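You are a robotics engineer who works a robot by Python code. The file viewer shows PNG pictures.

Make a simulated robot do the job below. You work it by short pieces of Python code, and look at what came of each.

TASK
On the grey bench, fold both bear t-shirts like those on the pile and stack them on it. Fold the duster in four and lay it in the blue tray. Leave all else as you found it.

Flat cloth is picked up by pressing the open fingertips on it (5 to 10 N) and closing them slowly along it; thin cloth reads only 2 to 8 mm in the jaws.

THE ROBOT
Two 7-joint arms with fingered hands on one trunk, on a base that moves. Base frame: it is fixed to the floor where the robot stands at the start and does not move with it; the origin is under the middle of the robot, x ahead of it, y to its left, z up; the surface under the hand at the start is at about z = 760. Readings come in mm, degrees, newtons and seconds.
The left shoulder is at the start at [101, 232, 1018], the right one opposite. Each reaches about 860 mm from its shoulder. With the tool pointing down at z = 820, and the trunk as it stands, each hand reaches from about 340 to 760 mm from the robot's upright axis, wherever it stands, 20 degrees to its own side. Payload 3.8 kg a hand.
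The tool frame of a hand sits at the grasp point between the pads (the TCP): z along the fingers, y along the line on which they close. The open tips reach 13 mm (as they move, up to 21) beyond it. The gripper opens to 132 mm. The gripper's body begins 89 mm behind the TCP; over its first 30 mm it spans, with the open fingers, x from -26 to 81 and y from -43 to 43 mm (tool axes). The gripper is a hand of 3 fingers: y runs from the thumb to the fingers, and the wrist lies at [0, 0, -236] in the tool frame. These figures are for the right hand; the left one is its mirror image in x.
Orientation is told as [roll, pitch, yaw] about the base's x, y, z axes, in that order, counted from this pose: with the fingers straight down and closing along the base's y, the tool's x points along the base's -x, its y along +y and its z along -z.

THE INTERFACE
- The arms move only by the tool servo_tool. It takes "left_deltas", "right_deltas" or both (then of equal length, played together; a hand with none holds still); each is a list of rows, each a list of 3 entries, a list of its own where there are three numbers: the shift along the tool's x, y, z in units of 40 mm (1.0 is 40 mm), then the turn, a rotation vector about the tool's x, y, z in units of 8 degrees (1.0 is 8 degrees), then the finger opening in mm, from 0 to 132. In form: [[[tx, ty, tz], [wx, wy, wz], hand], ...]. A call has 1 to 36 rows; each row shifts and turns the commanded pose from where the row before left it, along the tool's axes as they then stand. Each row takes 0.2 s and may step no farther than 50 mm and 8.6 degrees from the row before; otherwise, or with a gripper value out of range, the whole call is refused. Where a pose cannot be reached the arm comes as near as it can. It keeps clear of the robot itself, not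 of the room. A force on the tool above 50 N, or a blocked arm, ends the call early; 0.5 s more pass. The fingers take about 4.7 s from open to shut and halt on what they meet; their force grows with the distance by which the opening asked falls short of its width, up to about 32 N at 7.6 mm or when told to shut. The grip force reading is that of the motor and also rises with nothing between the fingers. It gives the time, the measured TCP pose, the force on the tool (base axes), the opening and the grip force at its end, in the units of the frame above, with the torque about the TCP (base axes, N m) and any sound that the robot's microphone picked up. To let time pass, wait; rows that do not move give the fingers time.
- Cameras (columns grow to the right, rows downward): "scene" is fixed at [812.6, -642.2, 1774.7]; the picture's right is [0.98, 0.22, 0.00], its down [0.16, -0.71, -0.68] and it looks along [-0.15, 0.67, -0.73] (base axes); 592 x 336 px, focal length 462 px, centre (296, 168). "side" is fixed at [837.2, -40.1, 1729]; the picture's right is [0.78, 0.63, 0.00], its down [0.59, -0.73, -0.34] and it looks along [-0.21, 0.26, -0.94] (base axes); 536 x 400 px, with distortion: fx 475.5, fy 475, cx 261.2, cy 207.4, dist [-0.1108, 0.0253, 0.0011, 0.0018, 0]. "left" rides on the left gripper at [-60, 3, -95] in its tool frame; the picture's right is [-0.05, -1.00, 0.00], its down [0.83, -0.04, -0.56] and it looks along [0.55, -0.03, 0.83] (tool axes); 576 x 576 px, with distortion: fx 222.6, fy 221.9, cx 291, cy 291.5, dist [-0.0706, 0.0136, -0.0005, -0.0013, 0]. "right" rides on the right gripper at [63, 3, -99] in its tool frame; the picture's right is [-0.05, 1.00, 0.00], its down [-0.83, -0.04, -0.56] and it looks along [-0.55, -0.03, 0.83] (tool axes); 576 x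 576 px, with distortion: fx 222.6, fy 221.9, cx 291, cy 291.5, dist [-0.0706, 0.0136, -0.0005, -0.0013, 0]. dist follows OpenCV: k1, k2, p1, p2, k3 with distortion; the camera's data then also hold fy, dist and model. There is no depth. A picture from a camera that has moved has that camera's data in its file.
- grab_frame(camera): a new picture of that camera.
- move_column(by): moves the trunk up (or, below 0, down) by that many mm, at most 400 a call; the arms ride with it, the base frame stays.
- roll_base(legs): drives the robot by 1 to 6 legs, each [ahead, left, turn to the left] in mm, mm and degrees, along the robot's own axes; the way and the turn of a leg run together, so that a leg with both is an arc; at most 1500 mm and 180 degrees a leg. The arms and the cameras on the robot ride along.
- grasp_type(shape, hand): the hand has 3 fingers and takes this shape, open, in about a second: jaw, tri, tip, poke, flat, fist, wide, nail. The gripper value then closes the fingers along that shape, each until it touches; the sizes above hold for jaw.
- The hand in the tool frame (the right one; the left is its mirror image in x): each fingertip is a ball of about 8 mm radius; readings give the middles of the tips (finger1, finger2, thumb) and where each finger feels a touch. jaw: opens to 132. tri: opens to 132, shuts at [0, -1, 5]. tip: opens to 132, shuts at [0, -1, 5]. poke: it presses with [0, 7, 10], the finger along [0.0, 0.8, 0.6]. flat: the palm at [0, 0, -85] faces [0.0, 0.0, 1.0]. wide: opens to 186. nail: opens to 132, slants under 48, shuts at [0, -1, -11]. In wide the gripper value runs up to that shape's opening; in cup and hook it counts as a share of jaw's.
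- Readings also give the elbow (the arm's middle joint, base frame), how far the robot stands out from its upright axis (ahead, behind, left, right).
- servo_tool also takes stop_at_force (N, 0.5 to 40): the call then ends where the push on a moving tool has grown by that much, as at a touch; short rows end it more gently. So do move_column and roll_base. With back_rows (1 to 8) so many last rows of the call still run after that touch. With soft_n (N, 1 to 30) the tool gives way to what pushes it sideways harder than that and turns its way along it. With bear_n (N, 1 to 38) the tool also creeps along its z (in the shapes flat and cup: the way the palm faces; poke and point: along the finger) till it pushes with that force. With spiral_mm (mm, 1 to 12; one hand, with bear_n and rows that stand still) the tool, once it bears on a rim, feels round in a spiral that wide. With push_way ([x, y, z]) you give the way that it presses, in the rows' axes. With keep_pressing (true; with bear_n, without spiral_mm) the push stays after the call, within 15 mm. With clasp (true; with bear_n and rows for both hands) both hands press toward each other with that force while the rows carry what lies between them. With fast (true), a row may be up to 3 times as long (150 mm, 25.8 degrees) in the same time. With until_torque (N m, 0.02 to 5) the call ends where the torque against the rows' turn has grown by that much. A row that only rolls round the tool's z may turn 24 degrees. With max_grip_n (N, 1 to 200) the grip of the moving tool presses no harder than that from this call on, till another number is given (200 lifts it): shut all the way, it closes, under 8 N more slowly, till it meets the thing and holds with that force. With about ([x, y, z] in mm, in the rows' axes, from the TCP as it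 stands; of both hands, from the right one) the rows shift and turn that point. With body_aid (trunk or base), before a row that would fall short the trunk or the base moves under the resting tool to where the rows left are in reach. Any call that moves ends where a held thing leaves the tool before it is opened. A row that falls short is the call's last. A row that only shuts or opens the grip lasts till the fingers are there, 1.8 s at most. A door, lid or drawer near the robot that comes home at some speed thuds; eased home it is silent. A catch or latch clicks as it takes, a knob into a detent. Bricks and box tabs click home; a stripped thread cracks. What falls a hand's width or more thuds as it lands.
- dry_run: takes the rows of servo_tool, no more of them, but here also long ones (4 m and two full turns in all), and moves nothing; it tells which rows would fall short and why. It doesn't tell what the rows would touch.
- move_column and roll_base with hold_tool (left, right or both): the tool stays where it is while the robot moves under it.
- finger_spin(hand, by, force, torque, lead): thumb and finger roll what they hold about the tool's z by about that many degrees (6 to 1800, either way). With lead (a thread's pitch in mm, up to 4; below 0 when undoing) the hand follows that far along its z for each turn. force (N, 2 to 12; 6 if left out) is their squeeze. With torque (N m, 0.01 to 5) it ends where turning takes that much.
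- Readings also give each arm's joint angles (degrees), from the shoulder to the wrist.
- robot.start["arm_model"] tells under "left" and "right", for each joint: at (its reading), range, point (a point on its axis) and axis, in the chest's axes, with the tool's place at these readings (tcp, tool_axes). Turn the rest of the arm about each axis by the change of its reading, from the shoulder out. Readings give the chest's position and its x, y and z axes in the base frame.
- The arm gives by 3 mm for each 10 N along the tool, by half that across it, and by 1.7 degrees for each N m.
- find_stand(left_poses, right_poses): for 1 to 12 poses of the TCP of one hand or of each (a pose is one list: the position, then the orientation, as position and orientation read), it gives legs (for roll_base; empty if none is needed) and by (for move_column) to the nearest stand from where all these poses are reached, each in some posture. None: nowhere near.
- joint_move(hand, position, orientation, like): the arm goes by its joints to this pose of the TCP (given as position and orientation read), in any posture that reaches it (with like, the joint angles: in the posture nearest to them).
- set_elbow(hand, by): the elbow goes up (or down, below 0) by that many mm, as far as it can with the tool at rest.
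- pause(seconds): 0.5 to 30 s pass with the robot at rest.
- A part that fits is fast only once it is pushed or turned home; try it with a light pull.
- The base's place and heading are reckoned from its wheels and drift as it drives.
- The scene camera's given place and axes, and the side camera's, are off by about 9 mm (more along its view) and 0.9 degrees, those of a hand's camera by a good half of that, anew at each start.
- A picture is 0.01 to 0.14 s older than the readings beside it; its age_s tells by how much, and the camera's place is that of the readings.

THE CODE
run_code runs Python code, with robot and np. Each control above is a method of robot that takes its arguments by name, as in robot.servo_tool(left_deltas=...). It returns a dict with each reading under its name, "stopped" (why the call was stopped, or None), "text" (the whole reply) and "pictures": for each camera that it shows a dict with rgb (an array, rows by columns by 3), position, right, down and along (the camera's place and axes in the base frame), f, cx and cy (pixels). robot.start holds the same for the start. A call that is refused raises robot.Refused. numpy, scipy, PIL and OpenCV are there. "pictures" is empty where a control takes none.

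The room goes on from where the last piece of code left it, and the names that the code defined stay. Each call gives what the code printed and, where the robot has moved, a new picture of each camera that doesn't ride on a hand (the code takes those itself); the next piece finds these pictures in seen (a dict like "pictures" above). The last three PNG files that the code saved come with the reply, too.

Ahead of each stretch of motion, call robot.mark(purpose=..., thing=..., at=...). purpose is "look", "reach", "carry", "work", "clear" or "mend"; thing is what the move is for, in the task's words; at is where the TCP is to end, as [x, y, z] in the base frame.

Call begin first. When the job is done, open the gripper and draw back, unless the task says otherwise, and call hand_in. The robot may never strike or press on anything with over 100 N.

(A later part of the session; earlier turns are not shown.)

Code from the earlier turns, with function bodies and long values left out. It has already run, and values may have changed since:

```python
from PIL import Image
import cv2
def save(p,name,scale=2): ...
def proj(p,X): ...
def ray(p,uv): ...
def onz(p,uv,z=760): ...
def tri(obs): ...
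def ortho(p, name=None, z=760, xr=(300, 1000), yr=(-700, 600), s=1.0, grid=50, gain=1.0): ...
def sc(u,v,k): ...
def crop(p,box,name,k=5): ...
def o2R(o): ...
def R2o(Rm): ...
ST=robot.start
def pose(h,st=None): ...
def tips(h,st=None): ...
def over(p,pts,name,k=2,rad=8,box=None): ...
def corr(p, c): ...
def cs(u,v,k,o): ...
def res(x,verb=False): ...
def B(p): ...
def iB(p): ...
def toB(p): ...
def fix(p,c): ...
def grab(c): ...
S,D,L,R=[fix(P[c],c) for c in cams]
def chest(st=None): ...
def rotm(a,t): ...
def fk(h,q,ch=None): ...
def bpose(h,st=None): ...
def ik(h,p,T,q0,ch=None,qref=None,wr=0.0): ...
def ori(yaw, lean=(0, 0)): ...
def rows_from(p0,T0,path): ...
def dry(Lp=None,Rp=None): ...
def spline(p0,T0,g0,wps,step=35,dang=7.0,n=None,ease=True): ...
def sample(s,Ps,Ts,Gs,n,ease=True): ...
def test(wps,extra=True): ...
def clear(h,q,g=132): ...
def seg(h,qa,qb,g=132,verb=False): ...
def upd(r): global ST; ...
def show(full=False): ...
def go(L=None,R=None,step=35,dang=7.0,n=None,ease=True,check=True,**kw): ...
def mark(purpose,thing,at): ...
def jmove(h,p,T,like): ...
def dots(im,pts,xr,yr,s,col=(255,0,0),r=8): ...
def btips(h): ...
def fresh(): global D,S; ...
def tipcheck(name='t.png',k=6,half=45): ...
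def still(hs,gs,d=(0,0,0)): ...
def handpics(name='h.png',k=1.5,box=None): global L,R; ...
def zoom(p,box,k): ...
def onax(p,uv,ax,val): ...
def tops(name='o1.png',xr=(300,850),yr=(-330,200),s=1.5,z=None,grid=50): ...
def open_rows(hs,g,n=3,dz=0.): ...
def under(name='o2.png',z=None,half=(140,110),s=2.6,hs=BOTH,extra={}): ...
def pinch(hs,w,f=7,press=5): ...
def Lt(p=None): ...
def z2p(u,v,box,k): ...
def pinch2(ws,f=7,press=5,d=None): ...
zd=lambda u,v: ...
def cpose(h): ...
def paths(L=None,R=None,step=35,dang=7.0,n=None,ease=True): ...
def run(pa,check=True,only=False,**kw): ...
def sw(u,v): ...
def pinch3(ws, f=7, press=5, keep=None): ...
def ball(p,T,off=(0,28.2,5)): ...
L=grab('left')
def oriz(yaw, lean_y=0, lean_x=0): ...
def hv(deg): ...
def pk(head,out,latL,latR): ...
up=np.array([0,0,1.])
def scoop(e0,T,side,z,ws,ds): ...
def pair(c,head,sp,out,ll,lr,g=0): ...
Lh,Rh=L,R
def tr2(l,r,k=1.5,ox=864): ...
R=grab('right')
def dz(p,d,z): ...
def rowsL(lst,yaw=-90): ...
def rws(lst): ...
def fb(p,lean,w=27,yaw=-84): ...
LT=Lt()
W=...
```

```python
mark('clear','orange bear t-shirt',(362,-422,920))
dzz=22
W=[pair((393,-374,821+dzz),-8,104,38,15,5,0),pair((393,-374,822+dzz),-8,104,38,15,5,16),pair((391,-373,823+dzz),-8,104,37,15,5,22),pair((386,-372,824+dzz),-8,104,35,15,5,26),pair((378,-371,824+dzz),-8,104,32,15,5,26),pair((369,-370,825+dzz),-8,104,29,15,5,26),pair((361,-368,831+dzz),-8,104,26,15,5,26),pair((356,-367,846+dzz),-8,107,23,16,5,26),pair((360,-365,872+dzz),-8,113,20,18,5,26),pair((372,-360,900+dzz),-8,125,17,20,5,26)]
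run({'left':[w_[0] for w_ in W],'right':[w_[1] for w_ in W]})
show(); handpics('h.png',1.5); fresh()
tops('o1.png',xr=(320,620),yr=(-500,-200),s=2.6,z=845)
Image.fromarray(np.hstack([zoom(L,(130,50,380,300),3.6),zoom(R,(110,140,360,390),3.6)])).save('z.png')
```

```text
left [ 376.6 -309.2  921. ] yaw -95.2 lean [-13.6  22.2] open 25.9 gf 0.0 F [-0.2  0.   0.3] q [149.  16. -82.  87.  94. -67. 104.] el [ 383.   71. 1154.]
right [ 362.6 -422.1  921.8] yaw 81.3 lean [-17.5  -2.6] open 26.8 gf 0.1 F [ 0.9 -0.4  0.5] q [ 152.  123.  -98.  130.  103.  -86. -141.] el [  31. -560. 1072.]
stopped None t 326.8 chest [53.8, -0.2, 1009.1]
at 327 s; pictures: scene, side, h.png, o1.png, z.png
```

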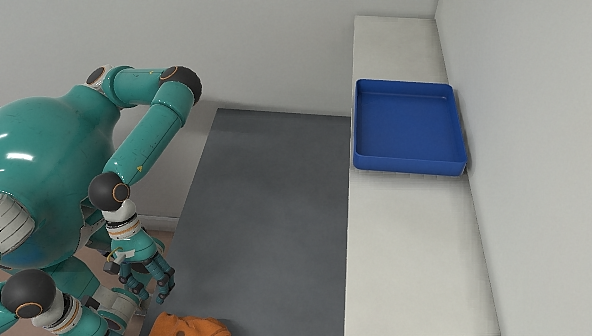

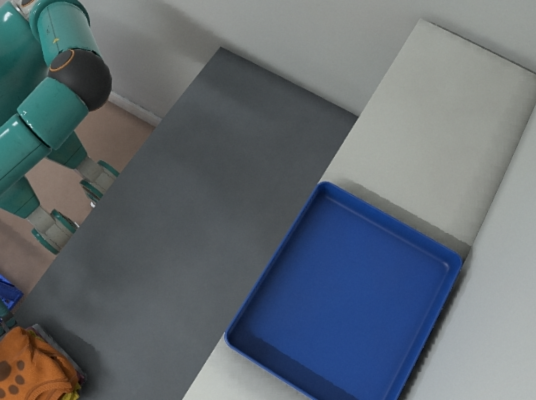

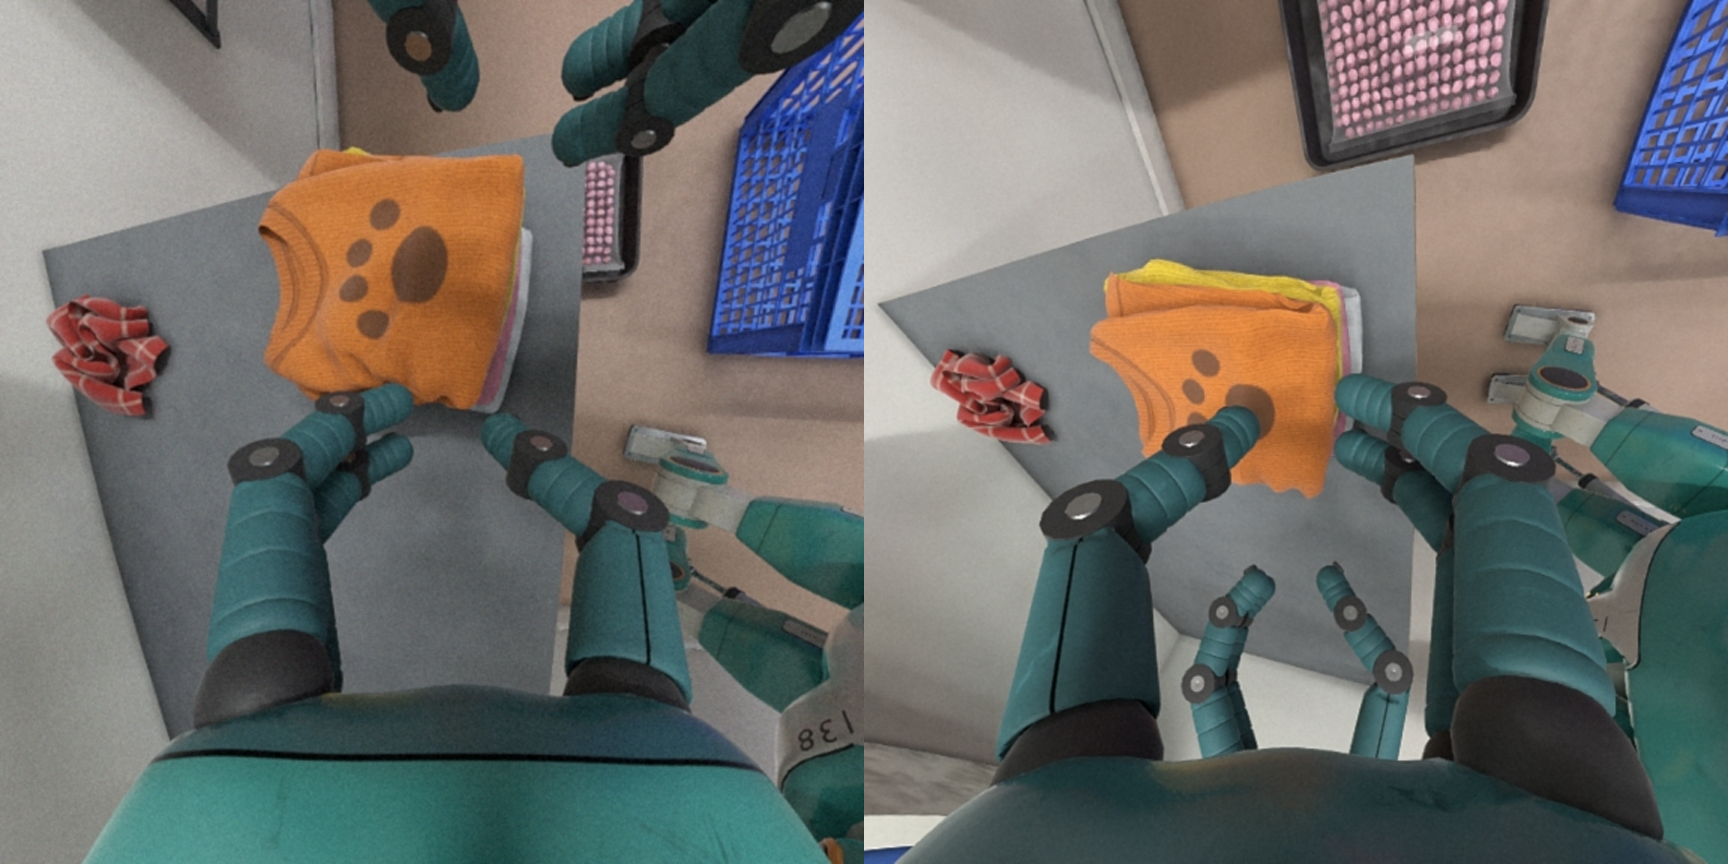

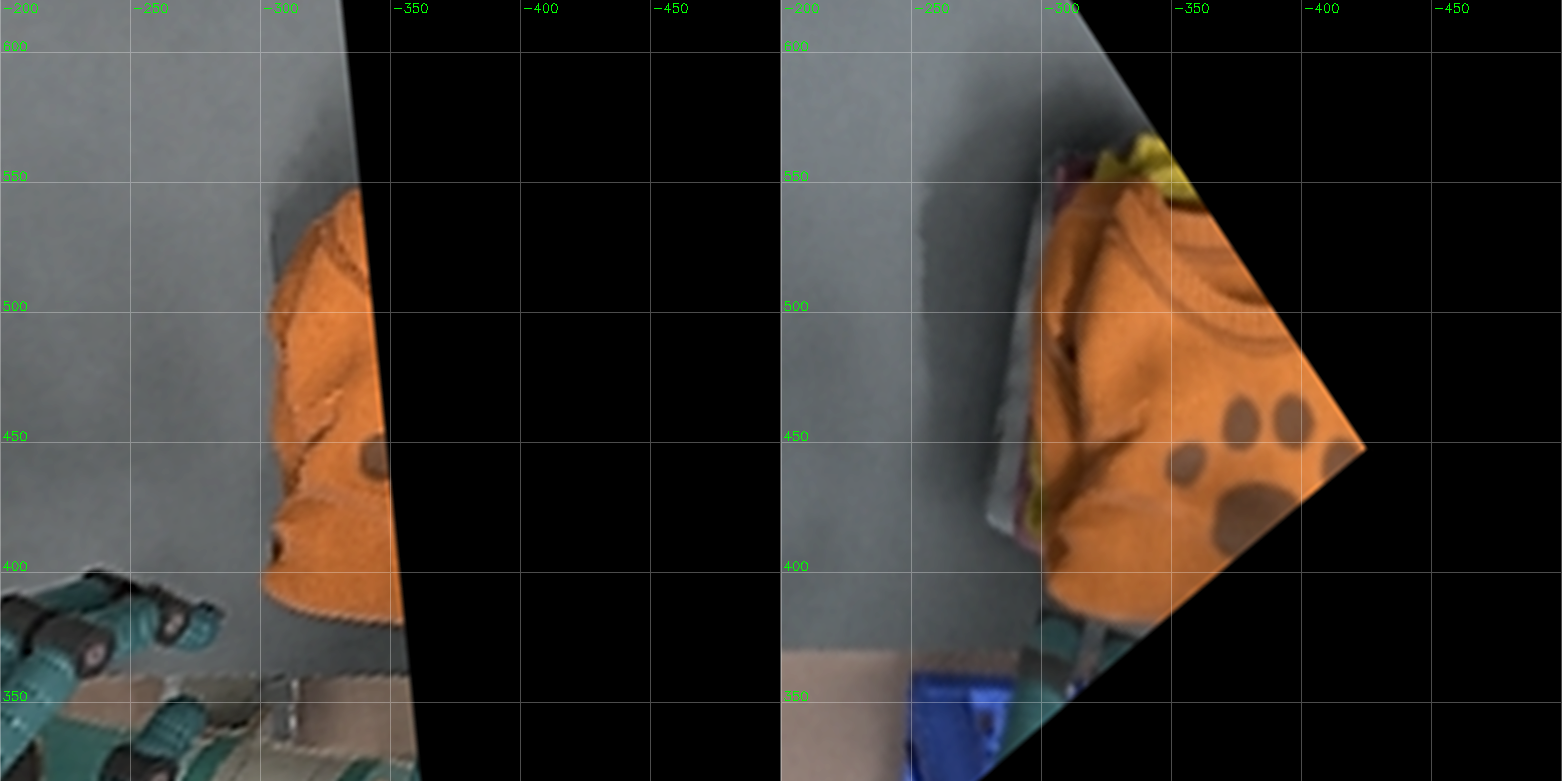

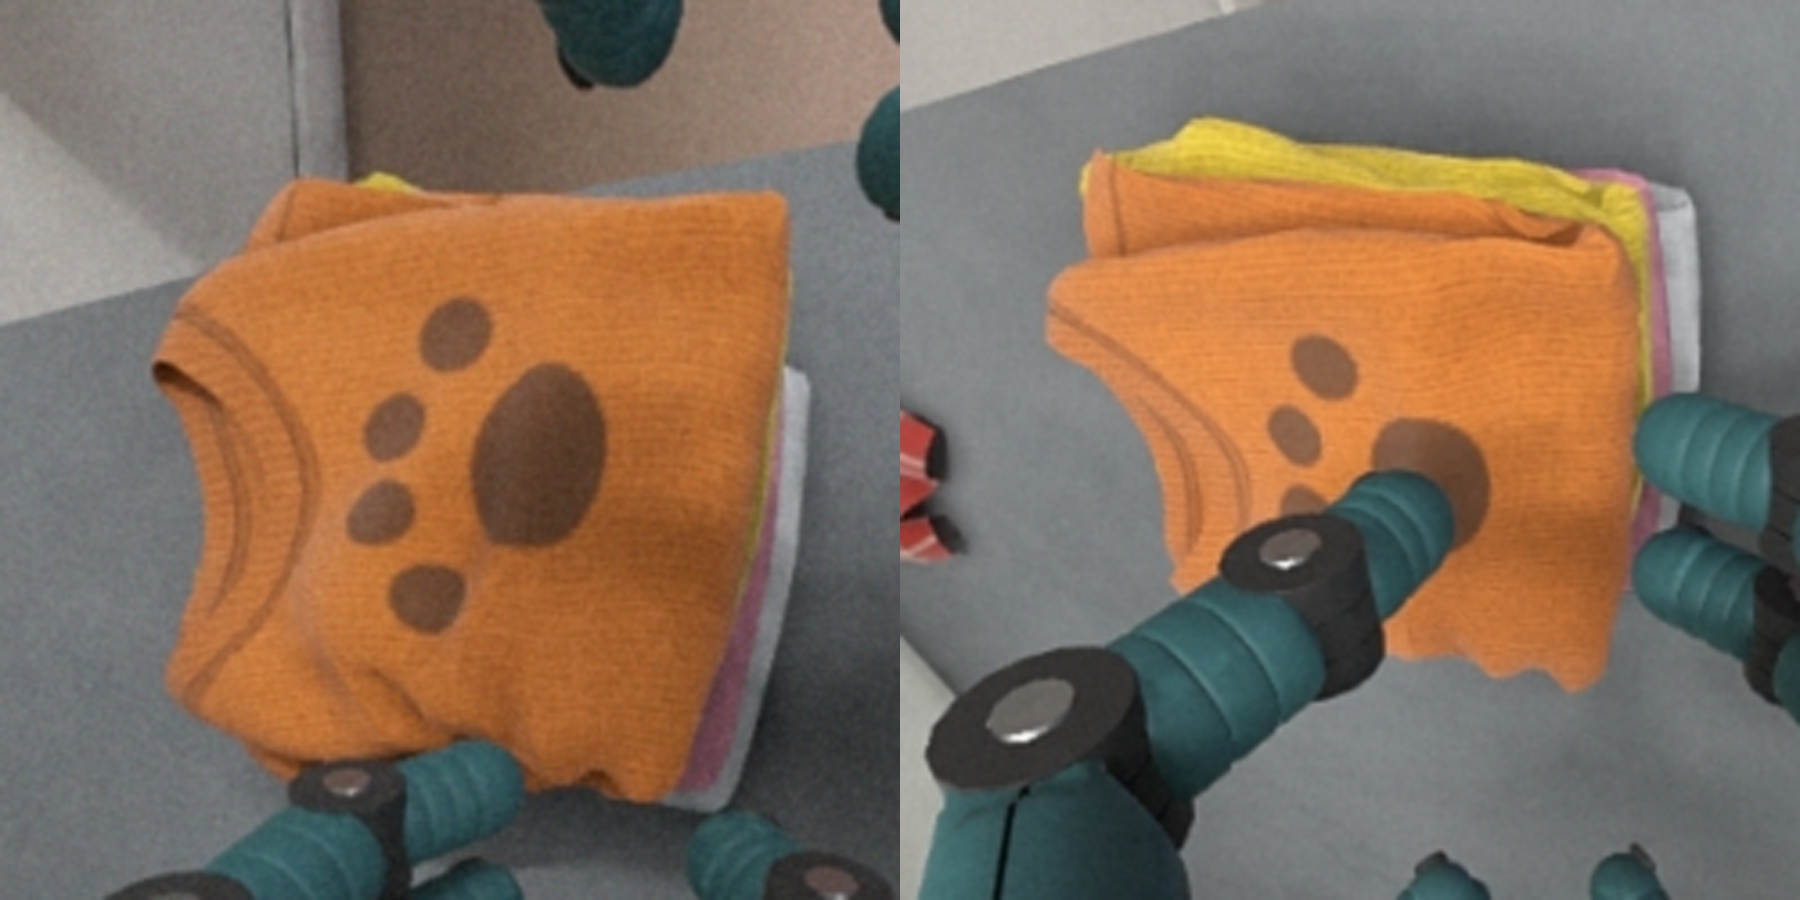

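```python
LT=Lt(); Lp2,Rp2=L,R
for n,l,r in [('toe1',(385,214),(1205,362)),('toe2',(358,253),(1192,391)),('collar tipR',(260,231),(1090,345)),('nearR',(522,157),(1331,312)),('hemR',(320,150),(1110,273))]:
    print(n,*tr2(l,r))
Image.fromarray(np.hstack([zoom(L,(20,185,130,290),8),zoom(R,(30,210,140,315),8)])).save('z.png')
Image.fromarray(np.hstack([zoom(Lh,(160,215,250,300),9.5),zoom(Rh,(165,215,255,300),9.5)])).save('z2.png')
print(robot.start.keys())
print(ST['text'])
```

```text
toe1 [ 437. -419.  850.] [array([-8.2, -3.4]), array([8.5, 0.3])]
toe2 [ 456. -400.  850.] [array([-7.5, -2.9]), array([ 7.4, -0. ])]
collar tipR [ 541. -433.  836.] [array([-7.4, -3.4]), array([ 7.6, -0.2])]
nearR [ 359. -438.  842.] [array([-8.4, -1.9]), array([9. , 1.2])]
hemR [ 486. -474.  838.] [array([-9.7, -6. ]), array([11.7,  1.1])]
dict_keys(['stopped', 'text', 'clock', 'left_position', 'left_orientation', 'left_force', 'left_ft_torque', 'left_opening', 'left_gripper_force', 'left_shape', 'left_fingertips', 'left_joint angles', 'left_elbow', 'right_position', 'right_orientation', 'right_force', 'right_ft_torque', 'right_opening', 'right_gripper_force', 'right_shape', 'right_fingertips', 'right_joint angles', 'right_elbow', 'trunk travel left (down, up)', 'robot x, y, heading', 'stands out', 'chest position', 'chest axes', 'pictures', 'arm_model'])
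clock: 326.8
left_position: [411.0, -261.7, 921.0]
left_orientation: [17.8, -19.9, -94.5]
left_force: [-0.2, 0.0, 0.3]
left_ft_torque: [0.06, 0.0, 0.07]
left_opening: 25.9
left_gripper_force: 0.0
left_shape: jaw
left_fingertips: [[-12.1, 21.3, 4.9], [12.1, 20.7, 4.6], [0.1, -21.8, 4.1]]
left_joint angles: [149.1, 16.4, -82.5, 86.7, 94.0, -66.9, 104.5]
left_elbow: [372.0, 116.9, 1154.0]
right_position: [410.7, -375.5, 921.8]
right_orientation: [-17.0, -5.0, 89.7]
right_force: [0.9, -0.3, 0.5]
right_ft_torque: [0.04, 0.16, 0.03]
right_opening: 26.8
right_gripper_force: 0.1
right_shape: jaw
right_fingertips: [[11.4, 20.6, 4.7], [-11.8, 20.9, 4.8], [0.7, -21.7, 4.4]]
right_joint angles: [151.6, 123.3, -98.5, 129.8, 102.9, -86.3, -141.1]
right_elbow: [98.0, -552.0, 1072.1]
left joints allow a turn about the tool's z of: [270.0, -70.0]
right joints allow a turn about the tool's z of: [310.0, -30.0]
trunk travel left (down, up): [-306.0, 175.0]
robot x, y, heading: [-3.8, -0.8, 0.1]
stands out: [470.0, 290.0, 310.0, 620.0]
chest position: [53.8, -0.2, 1009.1]
chest axes: [[0.8477, 0.0, -0.5304], [0.0, 1.0, 0.0001], [0.5304, -0.0001, 0.8477]]
at 327 s; pictures: z.png, z2.png
```

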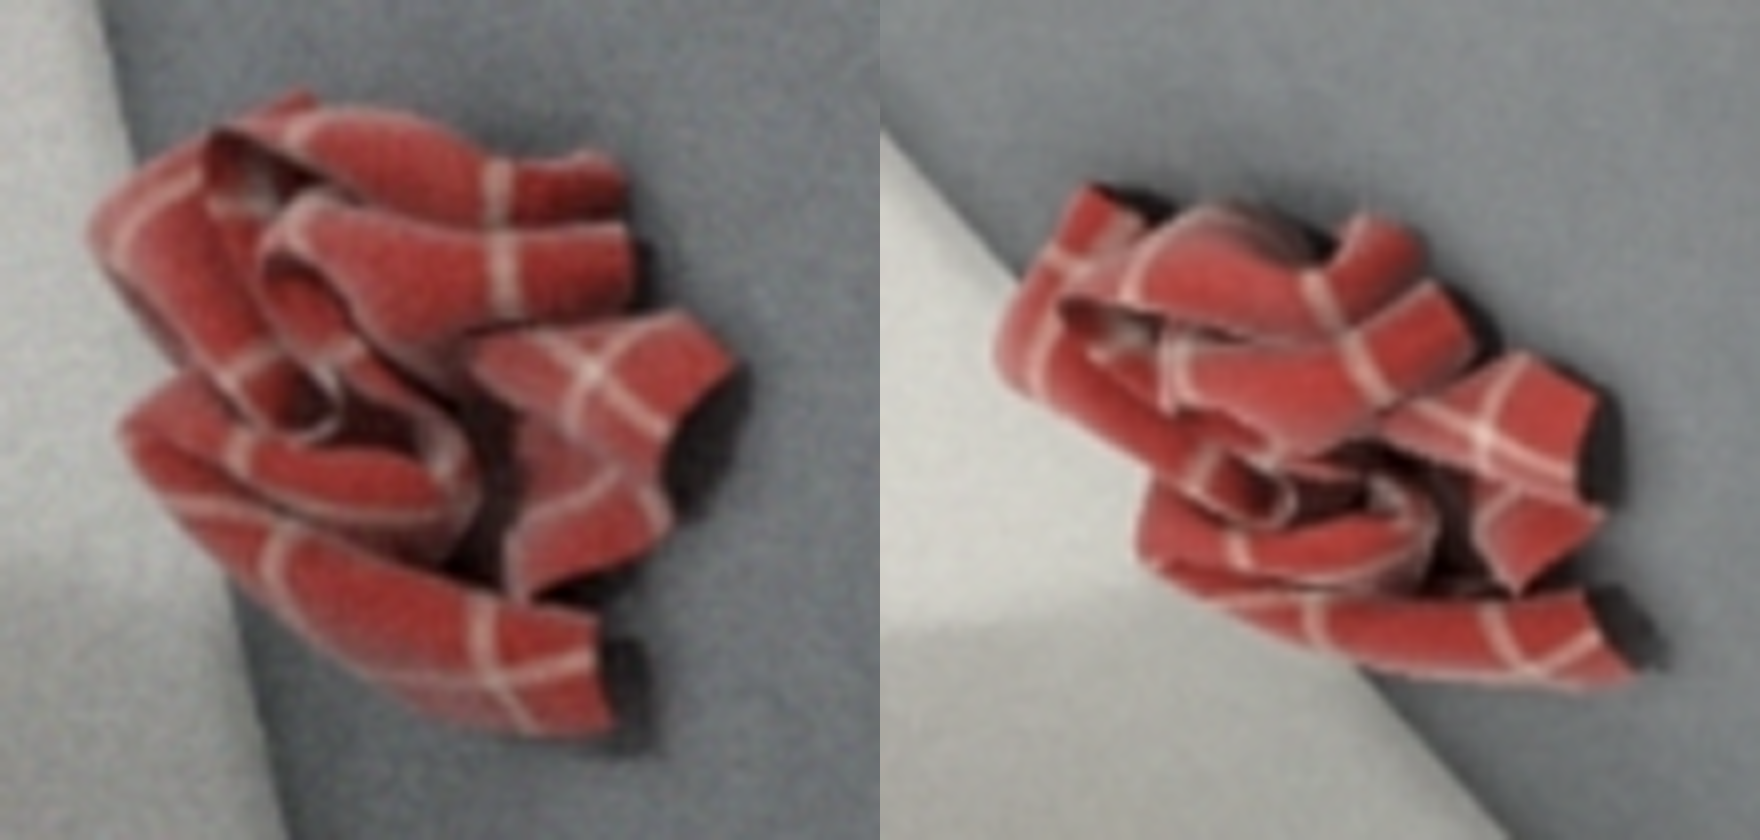

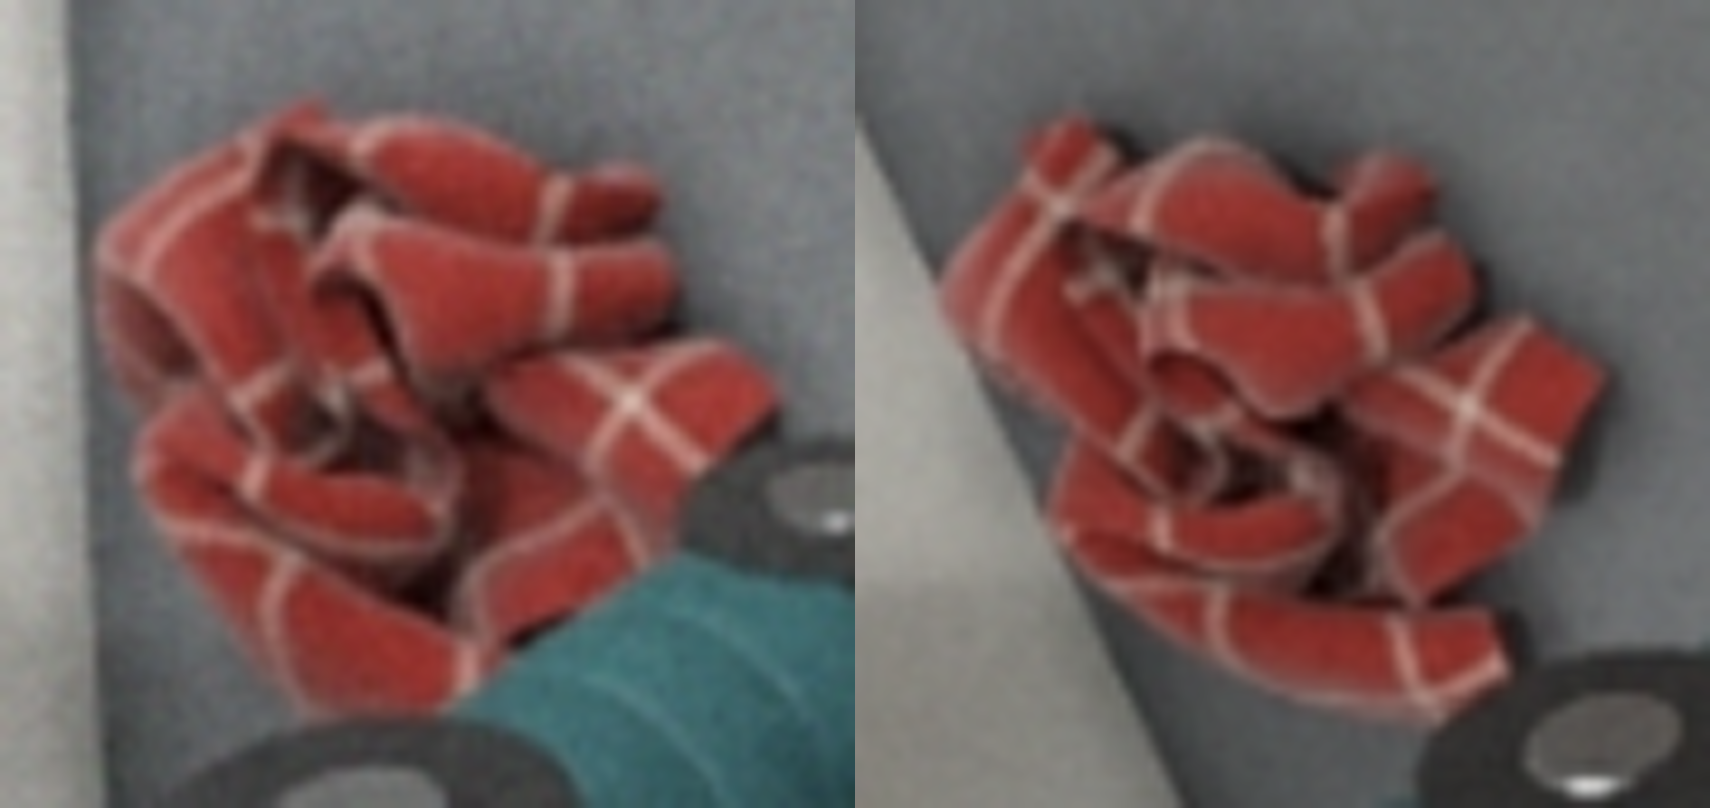

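```python
def zl(x,y): return np.array([20+x/8-0.44,185+y/8-0.44])
def zr(x,y): return np.array([30+(x-880)/8-0.44,210+y/8-0.44])
def zlh(x,y): return np.array([160+x/9.5-0.45,215+y/9.5-0.45])
def zrh(x,y): return np.array([165+(x-855)/9.5-0.45,215+y/9.5-0.45])
F={'corner':((745,365),(1595,398),(780,400),(1608,372)),'cross':((592,375),(1484,436),(632,402),(1470,408)),'c_r':((688,312),(1522,353),(720,342),(1528,316)),'edge_line':((668,432),(1572,472),(700,468),(1558,462)),
   'lobe cross':((492,682),(1528,672),None,(1430,708)),'lobe tip':((612,722),(1637,675),None,None),'lobe r':((597,620),(1585,594),None,(1493,610)),'top':((305,198),(1172,345),(360,212),(1170,285))}
for n,(l,r,lh,rh) in F.items():
    oR=[(Rp2,zr(*r))]+([(Rh,zrh(*rh))] if rh else []); oL=[(Lt(Lp2),zl(*l))]+([(Lt(Lh),zlh(*lh))] if lh else [])
    print(n,'R',tri(oR)[0].round() if len(oR)>1 else '', 'L',tri(oL)[0].round() if len(oL)>1 else '','all',tri(oR+oL)[0].round(),np.abs(tri(oR+oL)[1]).max())
for lean in (20,30,45):
    print(lean,dry(None,[((600,-380,930),ori(0,(-lean,0)),40),((760,-365,800),ori(0,(-lean,0)),40),((765,-365,780),ori(0,(-lean,0)),40)])[:400])
```

```text
corner R [ 757. -366.  774.] L [ 772. -373.  742.] all [ 747. -369.  774.] 8.3
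cross R [ 786. -364.  786.] L [ 796. -372.  760.] all [ 771. -368.  789.] 8.0
c_r R [ 775. -378.  772.] L [ 786. -386.  742.] all [ 762. -381.  774.] 8.4
edge_line R [ 771. -350.  781.] L [ 784. -358.  754.] all [ 758. -355.  784.] 7.9
lobe cross R [ 817. -300.  798.] L  all [ 807. -304.  798.] 7.3
lobe tip R  L  all [ 779. -297.  788.] 4.4
lobe r R [ 812. -311.  777.] L  all [ 801. -315.  778.] 6.7
top R [ 835. -401.  806.] L [ 853. -415.  777.] all [ 815. -406.  811.] 9.4
20 right hand would fall short: row 2, 3 (row 2: the arm would meet the other arm; short by 18.0 mm and 0.0 degrees; the last pose is in reach with the trunk moved by -150.0 mm; with body_aid the robot looks for a place from which the rows are in reach)
30 every row is in reach
45 every row is in reach
at 327 s; pictures: scene, side
```

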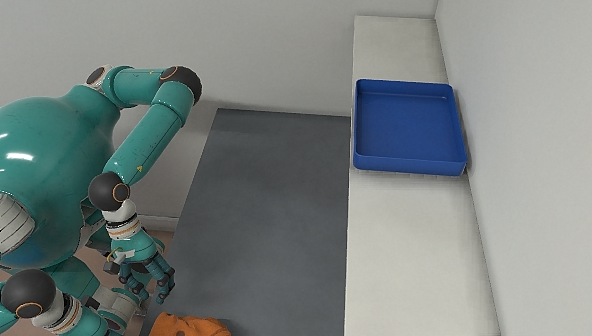

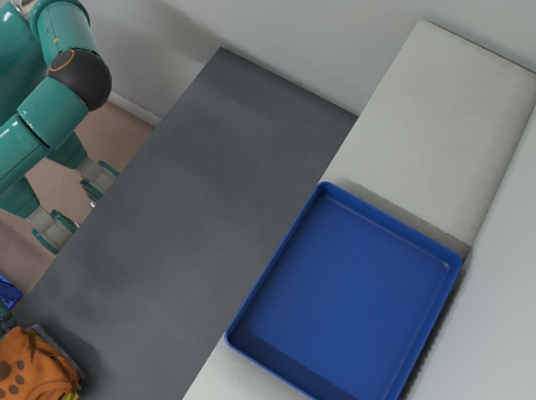

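```python
TD=ori(-90,(-35,0))
pD=ball((742,-364,790),TD,(0,-24,4))
print(pD)
mark('reach','duster',pD)
go(L=[(np.array([420,-200,940.]),ori(-93,(-12,14)),30),(np.array([480,-20,945.]),ori(-90,(-10,6)),32),(np.array([500,90,940.]),ori(-90,(-8,4)),34)],
   R=[(np.array([500,-405,935.]),ori(15,(-22,0)),30),(np.array([660,-375,895.]),ori(-62,(-31,0)),30),(pD,TD,30)],step=38,dang=8)
show(); handpics('h.png',1.5); fresh(); print(btips('right'))
Image.fromarray(zoom(R,(150,120,420,390),4)).save('z.png')
```

```text
[ 759.36534332 -364.          807.04244265]
left [500.7  89.7 940.7] yaw -89.8 lean [-8.2  4.2] open 32.2 gf 0.1 F [ 0.1 -0.   0.4] q [142.  75. -84. 114. 109. -87.  76.] el [ 371.  389. 1147.]
right [ 760.  -364.3  806.7] yaw -90.0 lean [-35.2   0.1] open 30.0 gf 0.0 F [ 0.7 -0.5  0.3] q [ 123.   60. -100.   61.   94.  -44.   25.] el [ 337. -426. 1057.]
stopped None t 332.2 chest [53.8, -0.1, 1007.7]
[[ 782.46622332 -352.26906276  816.36987463]
 [ 782.52994716 -376.36883015  816.6089377 ]
 [ 743.1586589  -365.14647613  790.02604036]]
at 332 s; pictures: scene, side, h.png, z.png
```

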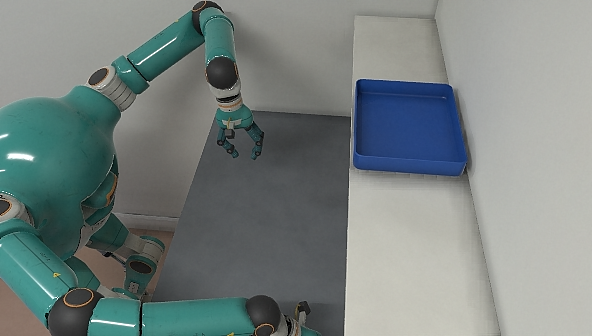

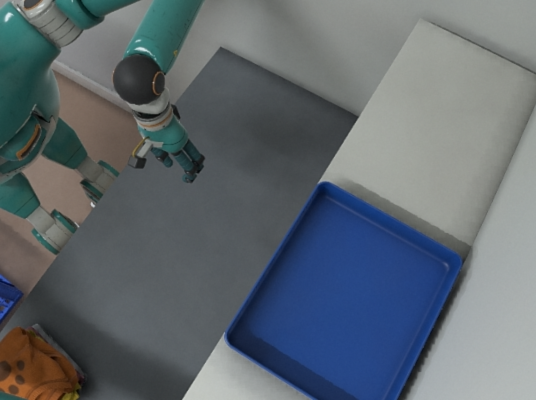

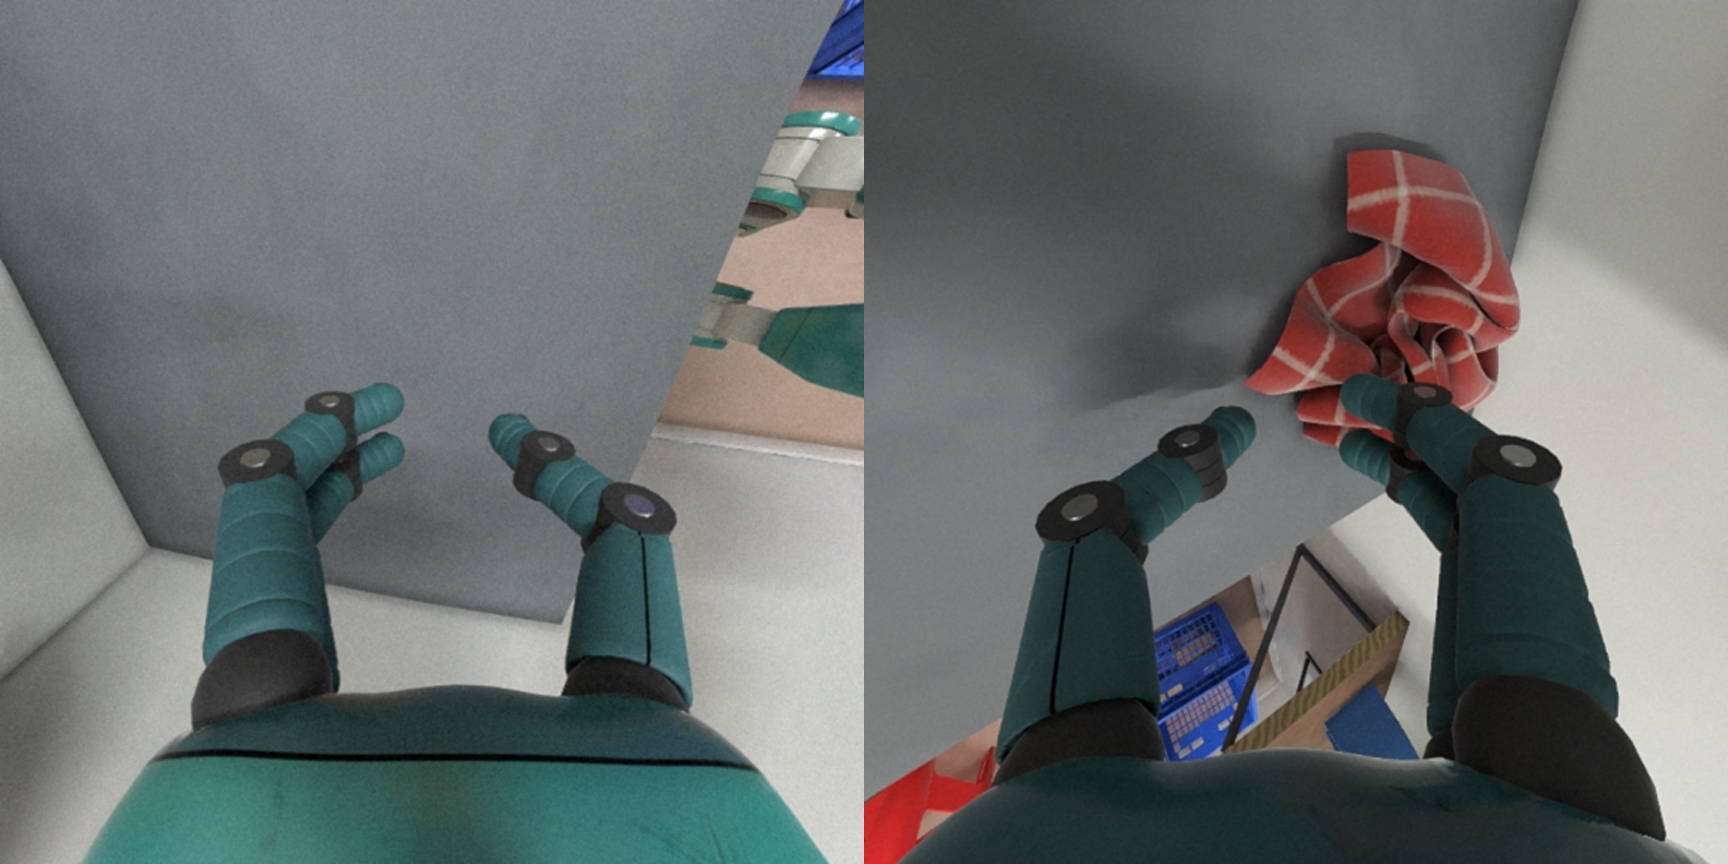

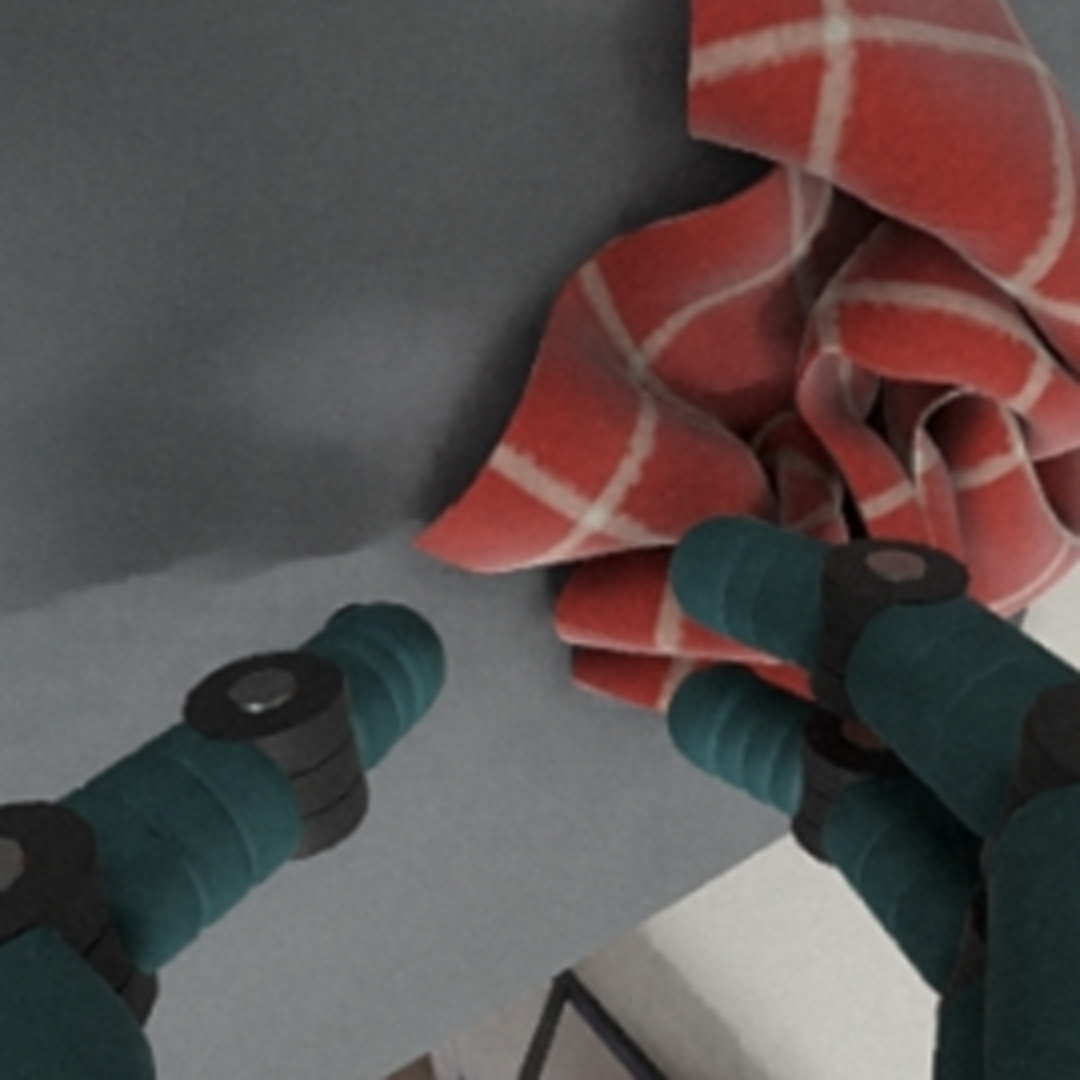

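```python
def z4(x,y): return np.array([150+x/4-0.38,120+y/4-0.38])
for n,pt in [('corner',(417,543)),('cross',(592,522)),('edge_line',(497,460))]:
    l,r,lh,rh=F[n]; X,er=tri([(R,z4(*pt)),(Rp2,zr(*r)),(Rh,zrh(*rh))]); print(n,X.round(1),er)
X,er=tri([(R,z4(587,265)),(Rp2,zr(1602,516)),(Rh,zrh(1533,520))]); print('line2',X.round(1),er)
X,er=tri([(R,z4(832,35)),(Rp2,zr(1528,672)),(Rh,zrh(1430,708))]); print('lobe cross',X.round(1),er)
X,er=tri([(R,np.array([(1347-864)/1.5,153/1.5])),(Rp2,zr(1637,675))]); print('lobe tip',X.round(1),er)
X,er=tri([(R,z4(560,610)),(Rp2,zr(1470,350)),(Rh,zrh(1472,290))]); print('lobe2 front',X.round(1),er)
```

```text
corner [ 762.8 -362.2  767.4] [array([5.4, 4.4]), array([2.5, 0.7]), array([ 0.3, -0. ])]
cross [ 789.  -361.1  780.9] [array([5.9, 3.7]), array([2.3, 0.5]), array([ 0.7, -0.3])]
edge_line [ 773.4 -347.6  777.6] [array([5.7, 4.2]), array([2.1, 0.9]), array([ 0.5, -0.4])]
line2 [ 803.2 -325.6  762.4] [array([6.1, 5.2]), array([2.1, 0.6]), array([0.8, 0.1])]
lobe cross [ 824.9 -294.6  791.6] [array([5.8, 6. ]), array([2.5, 1.2]), array([ 0.2, -0.8])]
lobe tip [ 810.1 -282.7  777. ] [array([4.6, 8.9]), array([2.3, 1.1])]
lobe2 front [ 787.4 -381.1  771.8] [array([5.1, 3.4]), array([ 2. , -0.4]), array([0.7, 0.7])]
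at 332 s; pictures: none, as the robot has not moved
```

```python
for n,pt,zs_ in [('corner',(417,543),(764,768,774)),('cross',(592,522),(776,781,787)),('edge_line',(497,460),(772,778,783)),('line2',(587,265),(762,768)),('lobe2',(560,610),(768,775)),('shadow tip',(415,520),(762,))]:
    print(n,[onz(R,z4(*pt),z).round() for z in zs_])
im=dots(ortho(R,None,z=775,xr=(720,900),yr=(-440,-260),s=5,grid=25,gain=1.3),btips('right'),(720,900),(-440,-260),5); Image.fromarray(im).save('o2.png')
```

```text
corner [array([ 761., -360.,  764.]), array([ 759., -358.,  768.]), array([ 757., -355.,  774.])]
cross [array([ 788., -360.,  776.]), array([ 784., -357.,  781.]), array([ 780., -354.,  787.])]
edge_line [array([ 773., -346.,  772.]), array([ 769., -344.,  778.]), array([ 767., -342.,  783.])]
line2 [array([ 799., -322.,  762.]), array([ 794., -321.,  768.])]
lobe2 [array([ 785., -379.,  768.]), array([ 781., -375.,  775.])]
shadow tip [array([ 762., -356.,  762.])]
at 332 s; pictures: o2.png
```

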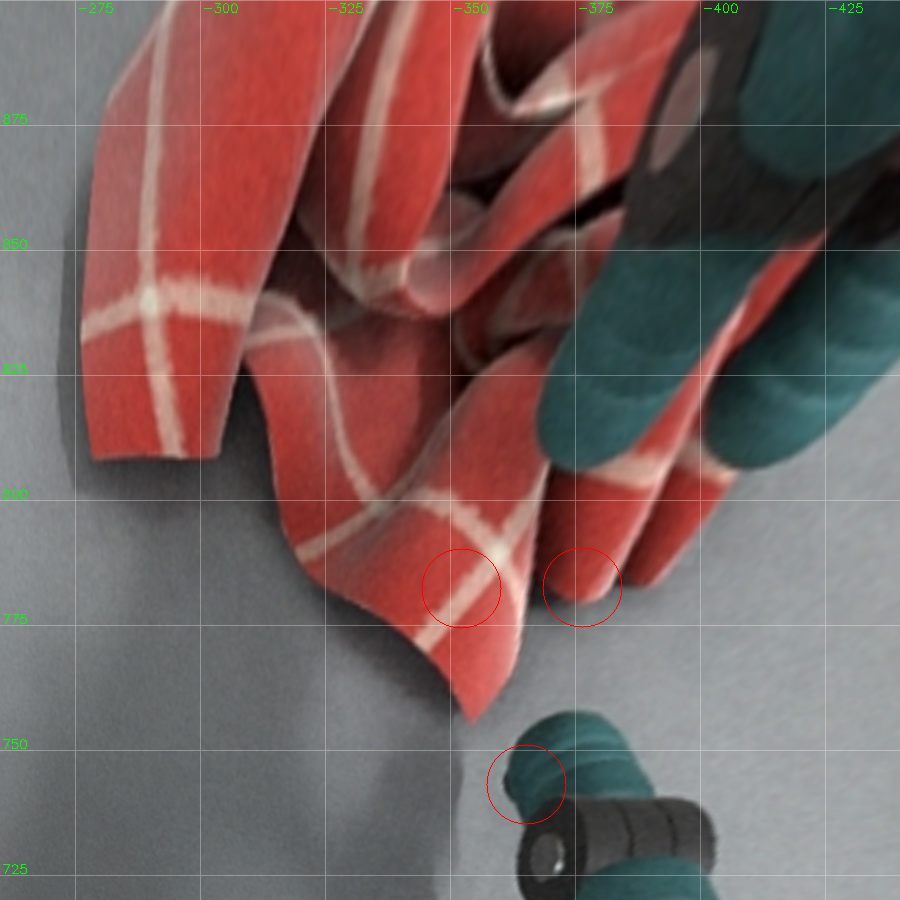

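```python
TD=ori(-94,(-35,2)); a=hv(-4); e0=np.array([764,-349.,0])
ws=[31,32,32,32,32,32,29,25,21,17,13,0,0]; ds=[-18,-15,-13,-9,-4,1,4,7,10,13,15,19,19]
zs=[14,7,2,0,0,0,0,0,0,0,0,0,0]
PR=[(p+up*dz,T,g) for (p,T,g),dz in zip(scoop(e0,TD,'t',769,ws,ds),zs)]
PR[0]=(PR[0][0]+[0,-6,0],ori(-92,(-35,1)),31)
run({'right':PR})
show(); R=grab('right'); print(btips('right'))
Image.fromarray(zoom(R,(150,120,420,390),4)).save('z.png')
```

```text
left [500.9  89.5 940.7] yaw -89.8 lean [-8.2  4.1] open 32.2 gf 0.1 F [0.  0.1 0.3] q [142.  75. -84. 114. 109. -87.  76.] el [ 371.  389. 1147.]
right [ 790.3 -350.8  779.7] yaw -94.2 lean [-35.    1.8] open 8.2 gf 32.1 F [ 0.6 -0.8  0.3] q [120.  50. -98.  48.  95. -44.  25.] el [ 363. -386. 1028.]
stopped None t 335.2 chest [53.9, 0.0, 1007.6]
[[ 798.44594754 -339.20870087  780.95818831]
 [ 796.28319112 -363.82812374  781.83938183]
 [ 788.48602483 -350.75995811  779.29433863]]
at 335 s; pictures: scene, side, z.png
```

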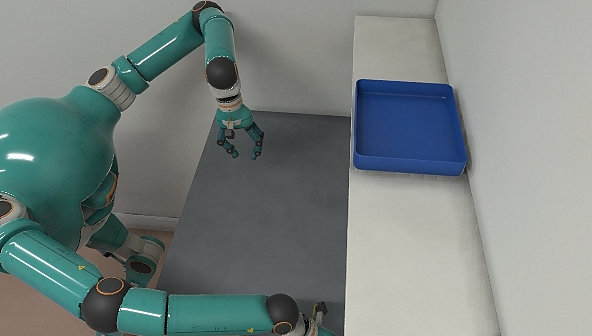

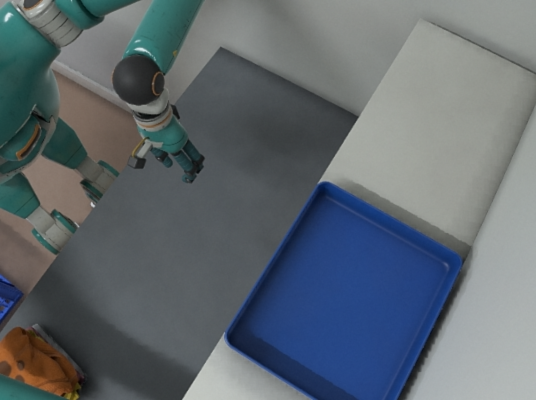

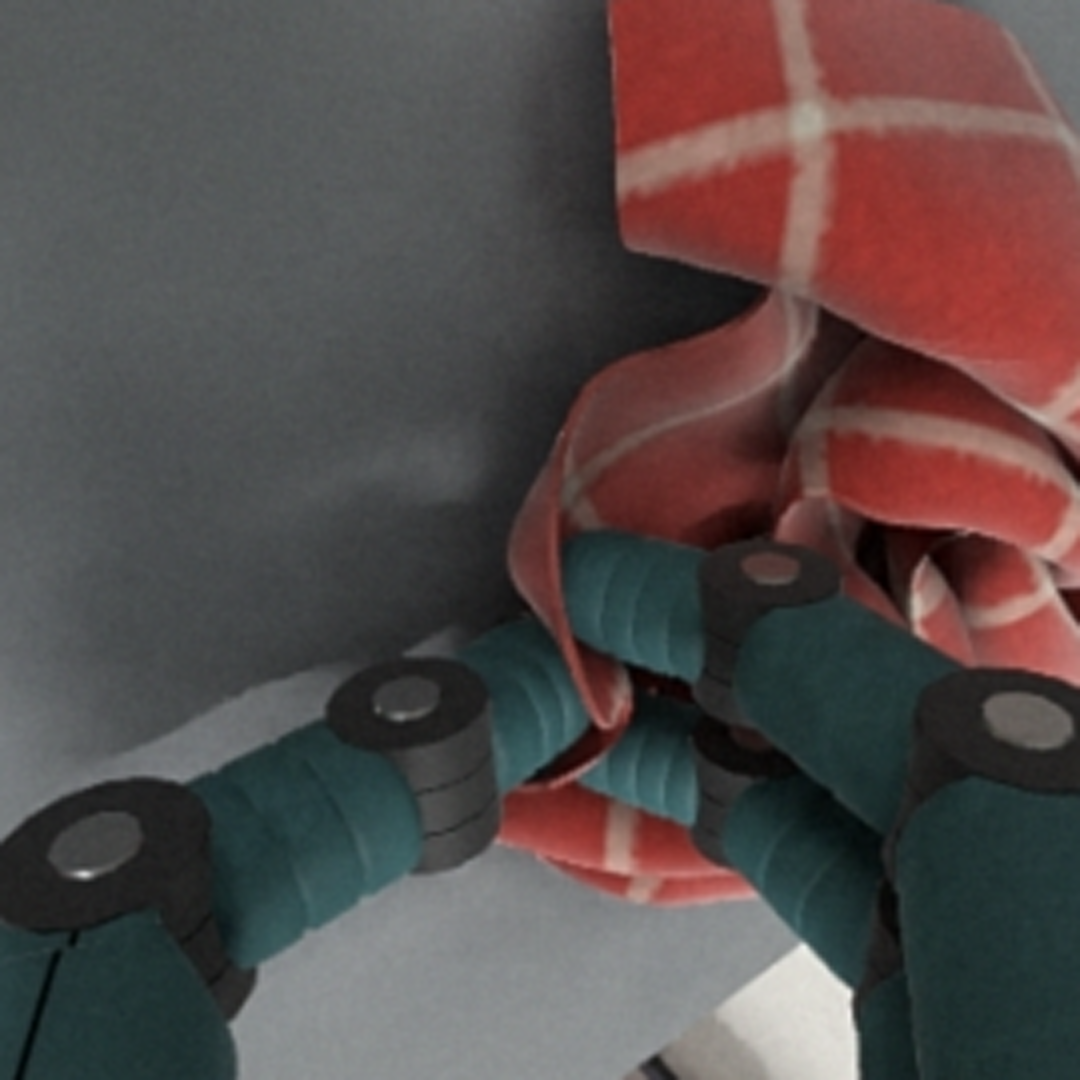

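```python
mark('carry','duster',(560,-100,1180))
go(R=[(np.array([772,-336,805.]),ori(-94,(-36,0)),0),(np.array([700,-255,875.]),ori(-92,(-40,-8)),0),(np.array([625,-160,990.]),ori(-90,(-46,-14)),0),(np.array([575,-110,1110.]),ori(-90,(-52,-16)),0),(np.array([560,-100,1180.]),ori(-90,(-55,-16)),0)],step=28)
show(); handpics('h.png',1.5); fresh()
def sd(name='sd.png',bs=(130,120,370,336),bd=(40,150,300,400),k=3.8):
    A=zoom(S,bs,k); Bm=zoom(D,bd,k*(bs[3]-bs[1])/(bd[3]-bd[1])); h=min(A.shape[0],Bm.shape[0])
    Image.fromarray(np.clip(np.hstack([A[:h],Bm[:h]])*1.25,0,255).astype(np.uint8)).save(name)
sd()
```

```text
left [501.1  89.5 940.3] yaw -89.8 lean [-8.2  4.1] open 32.2 gf 0.1 F [0.1 0.3 0.3] q [142.  75. -84. 114. 109. -87.  76.] el [ 371.  388. 1147.]
right [ 561.4 -100.8 1180.9] yaw -102.4 lean [-53.7 -13.5] open 6.0 gf 31.8 F [ 0.9 -0.5 -0.4] q [153.  66. -70. 105.  82. -76.  74.] el [ 278. -417. 1199.]
stopped None t 340.1 chest [54.3, 0.0, 1007.3]
at 341 s; pictures: scene, side, h.png, sd.png
```

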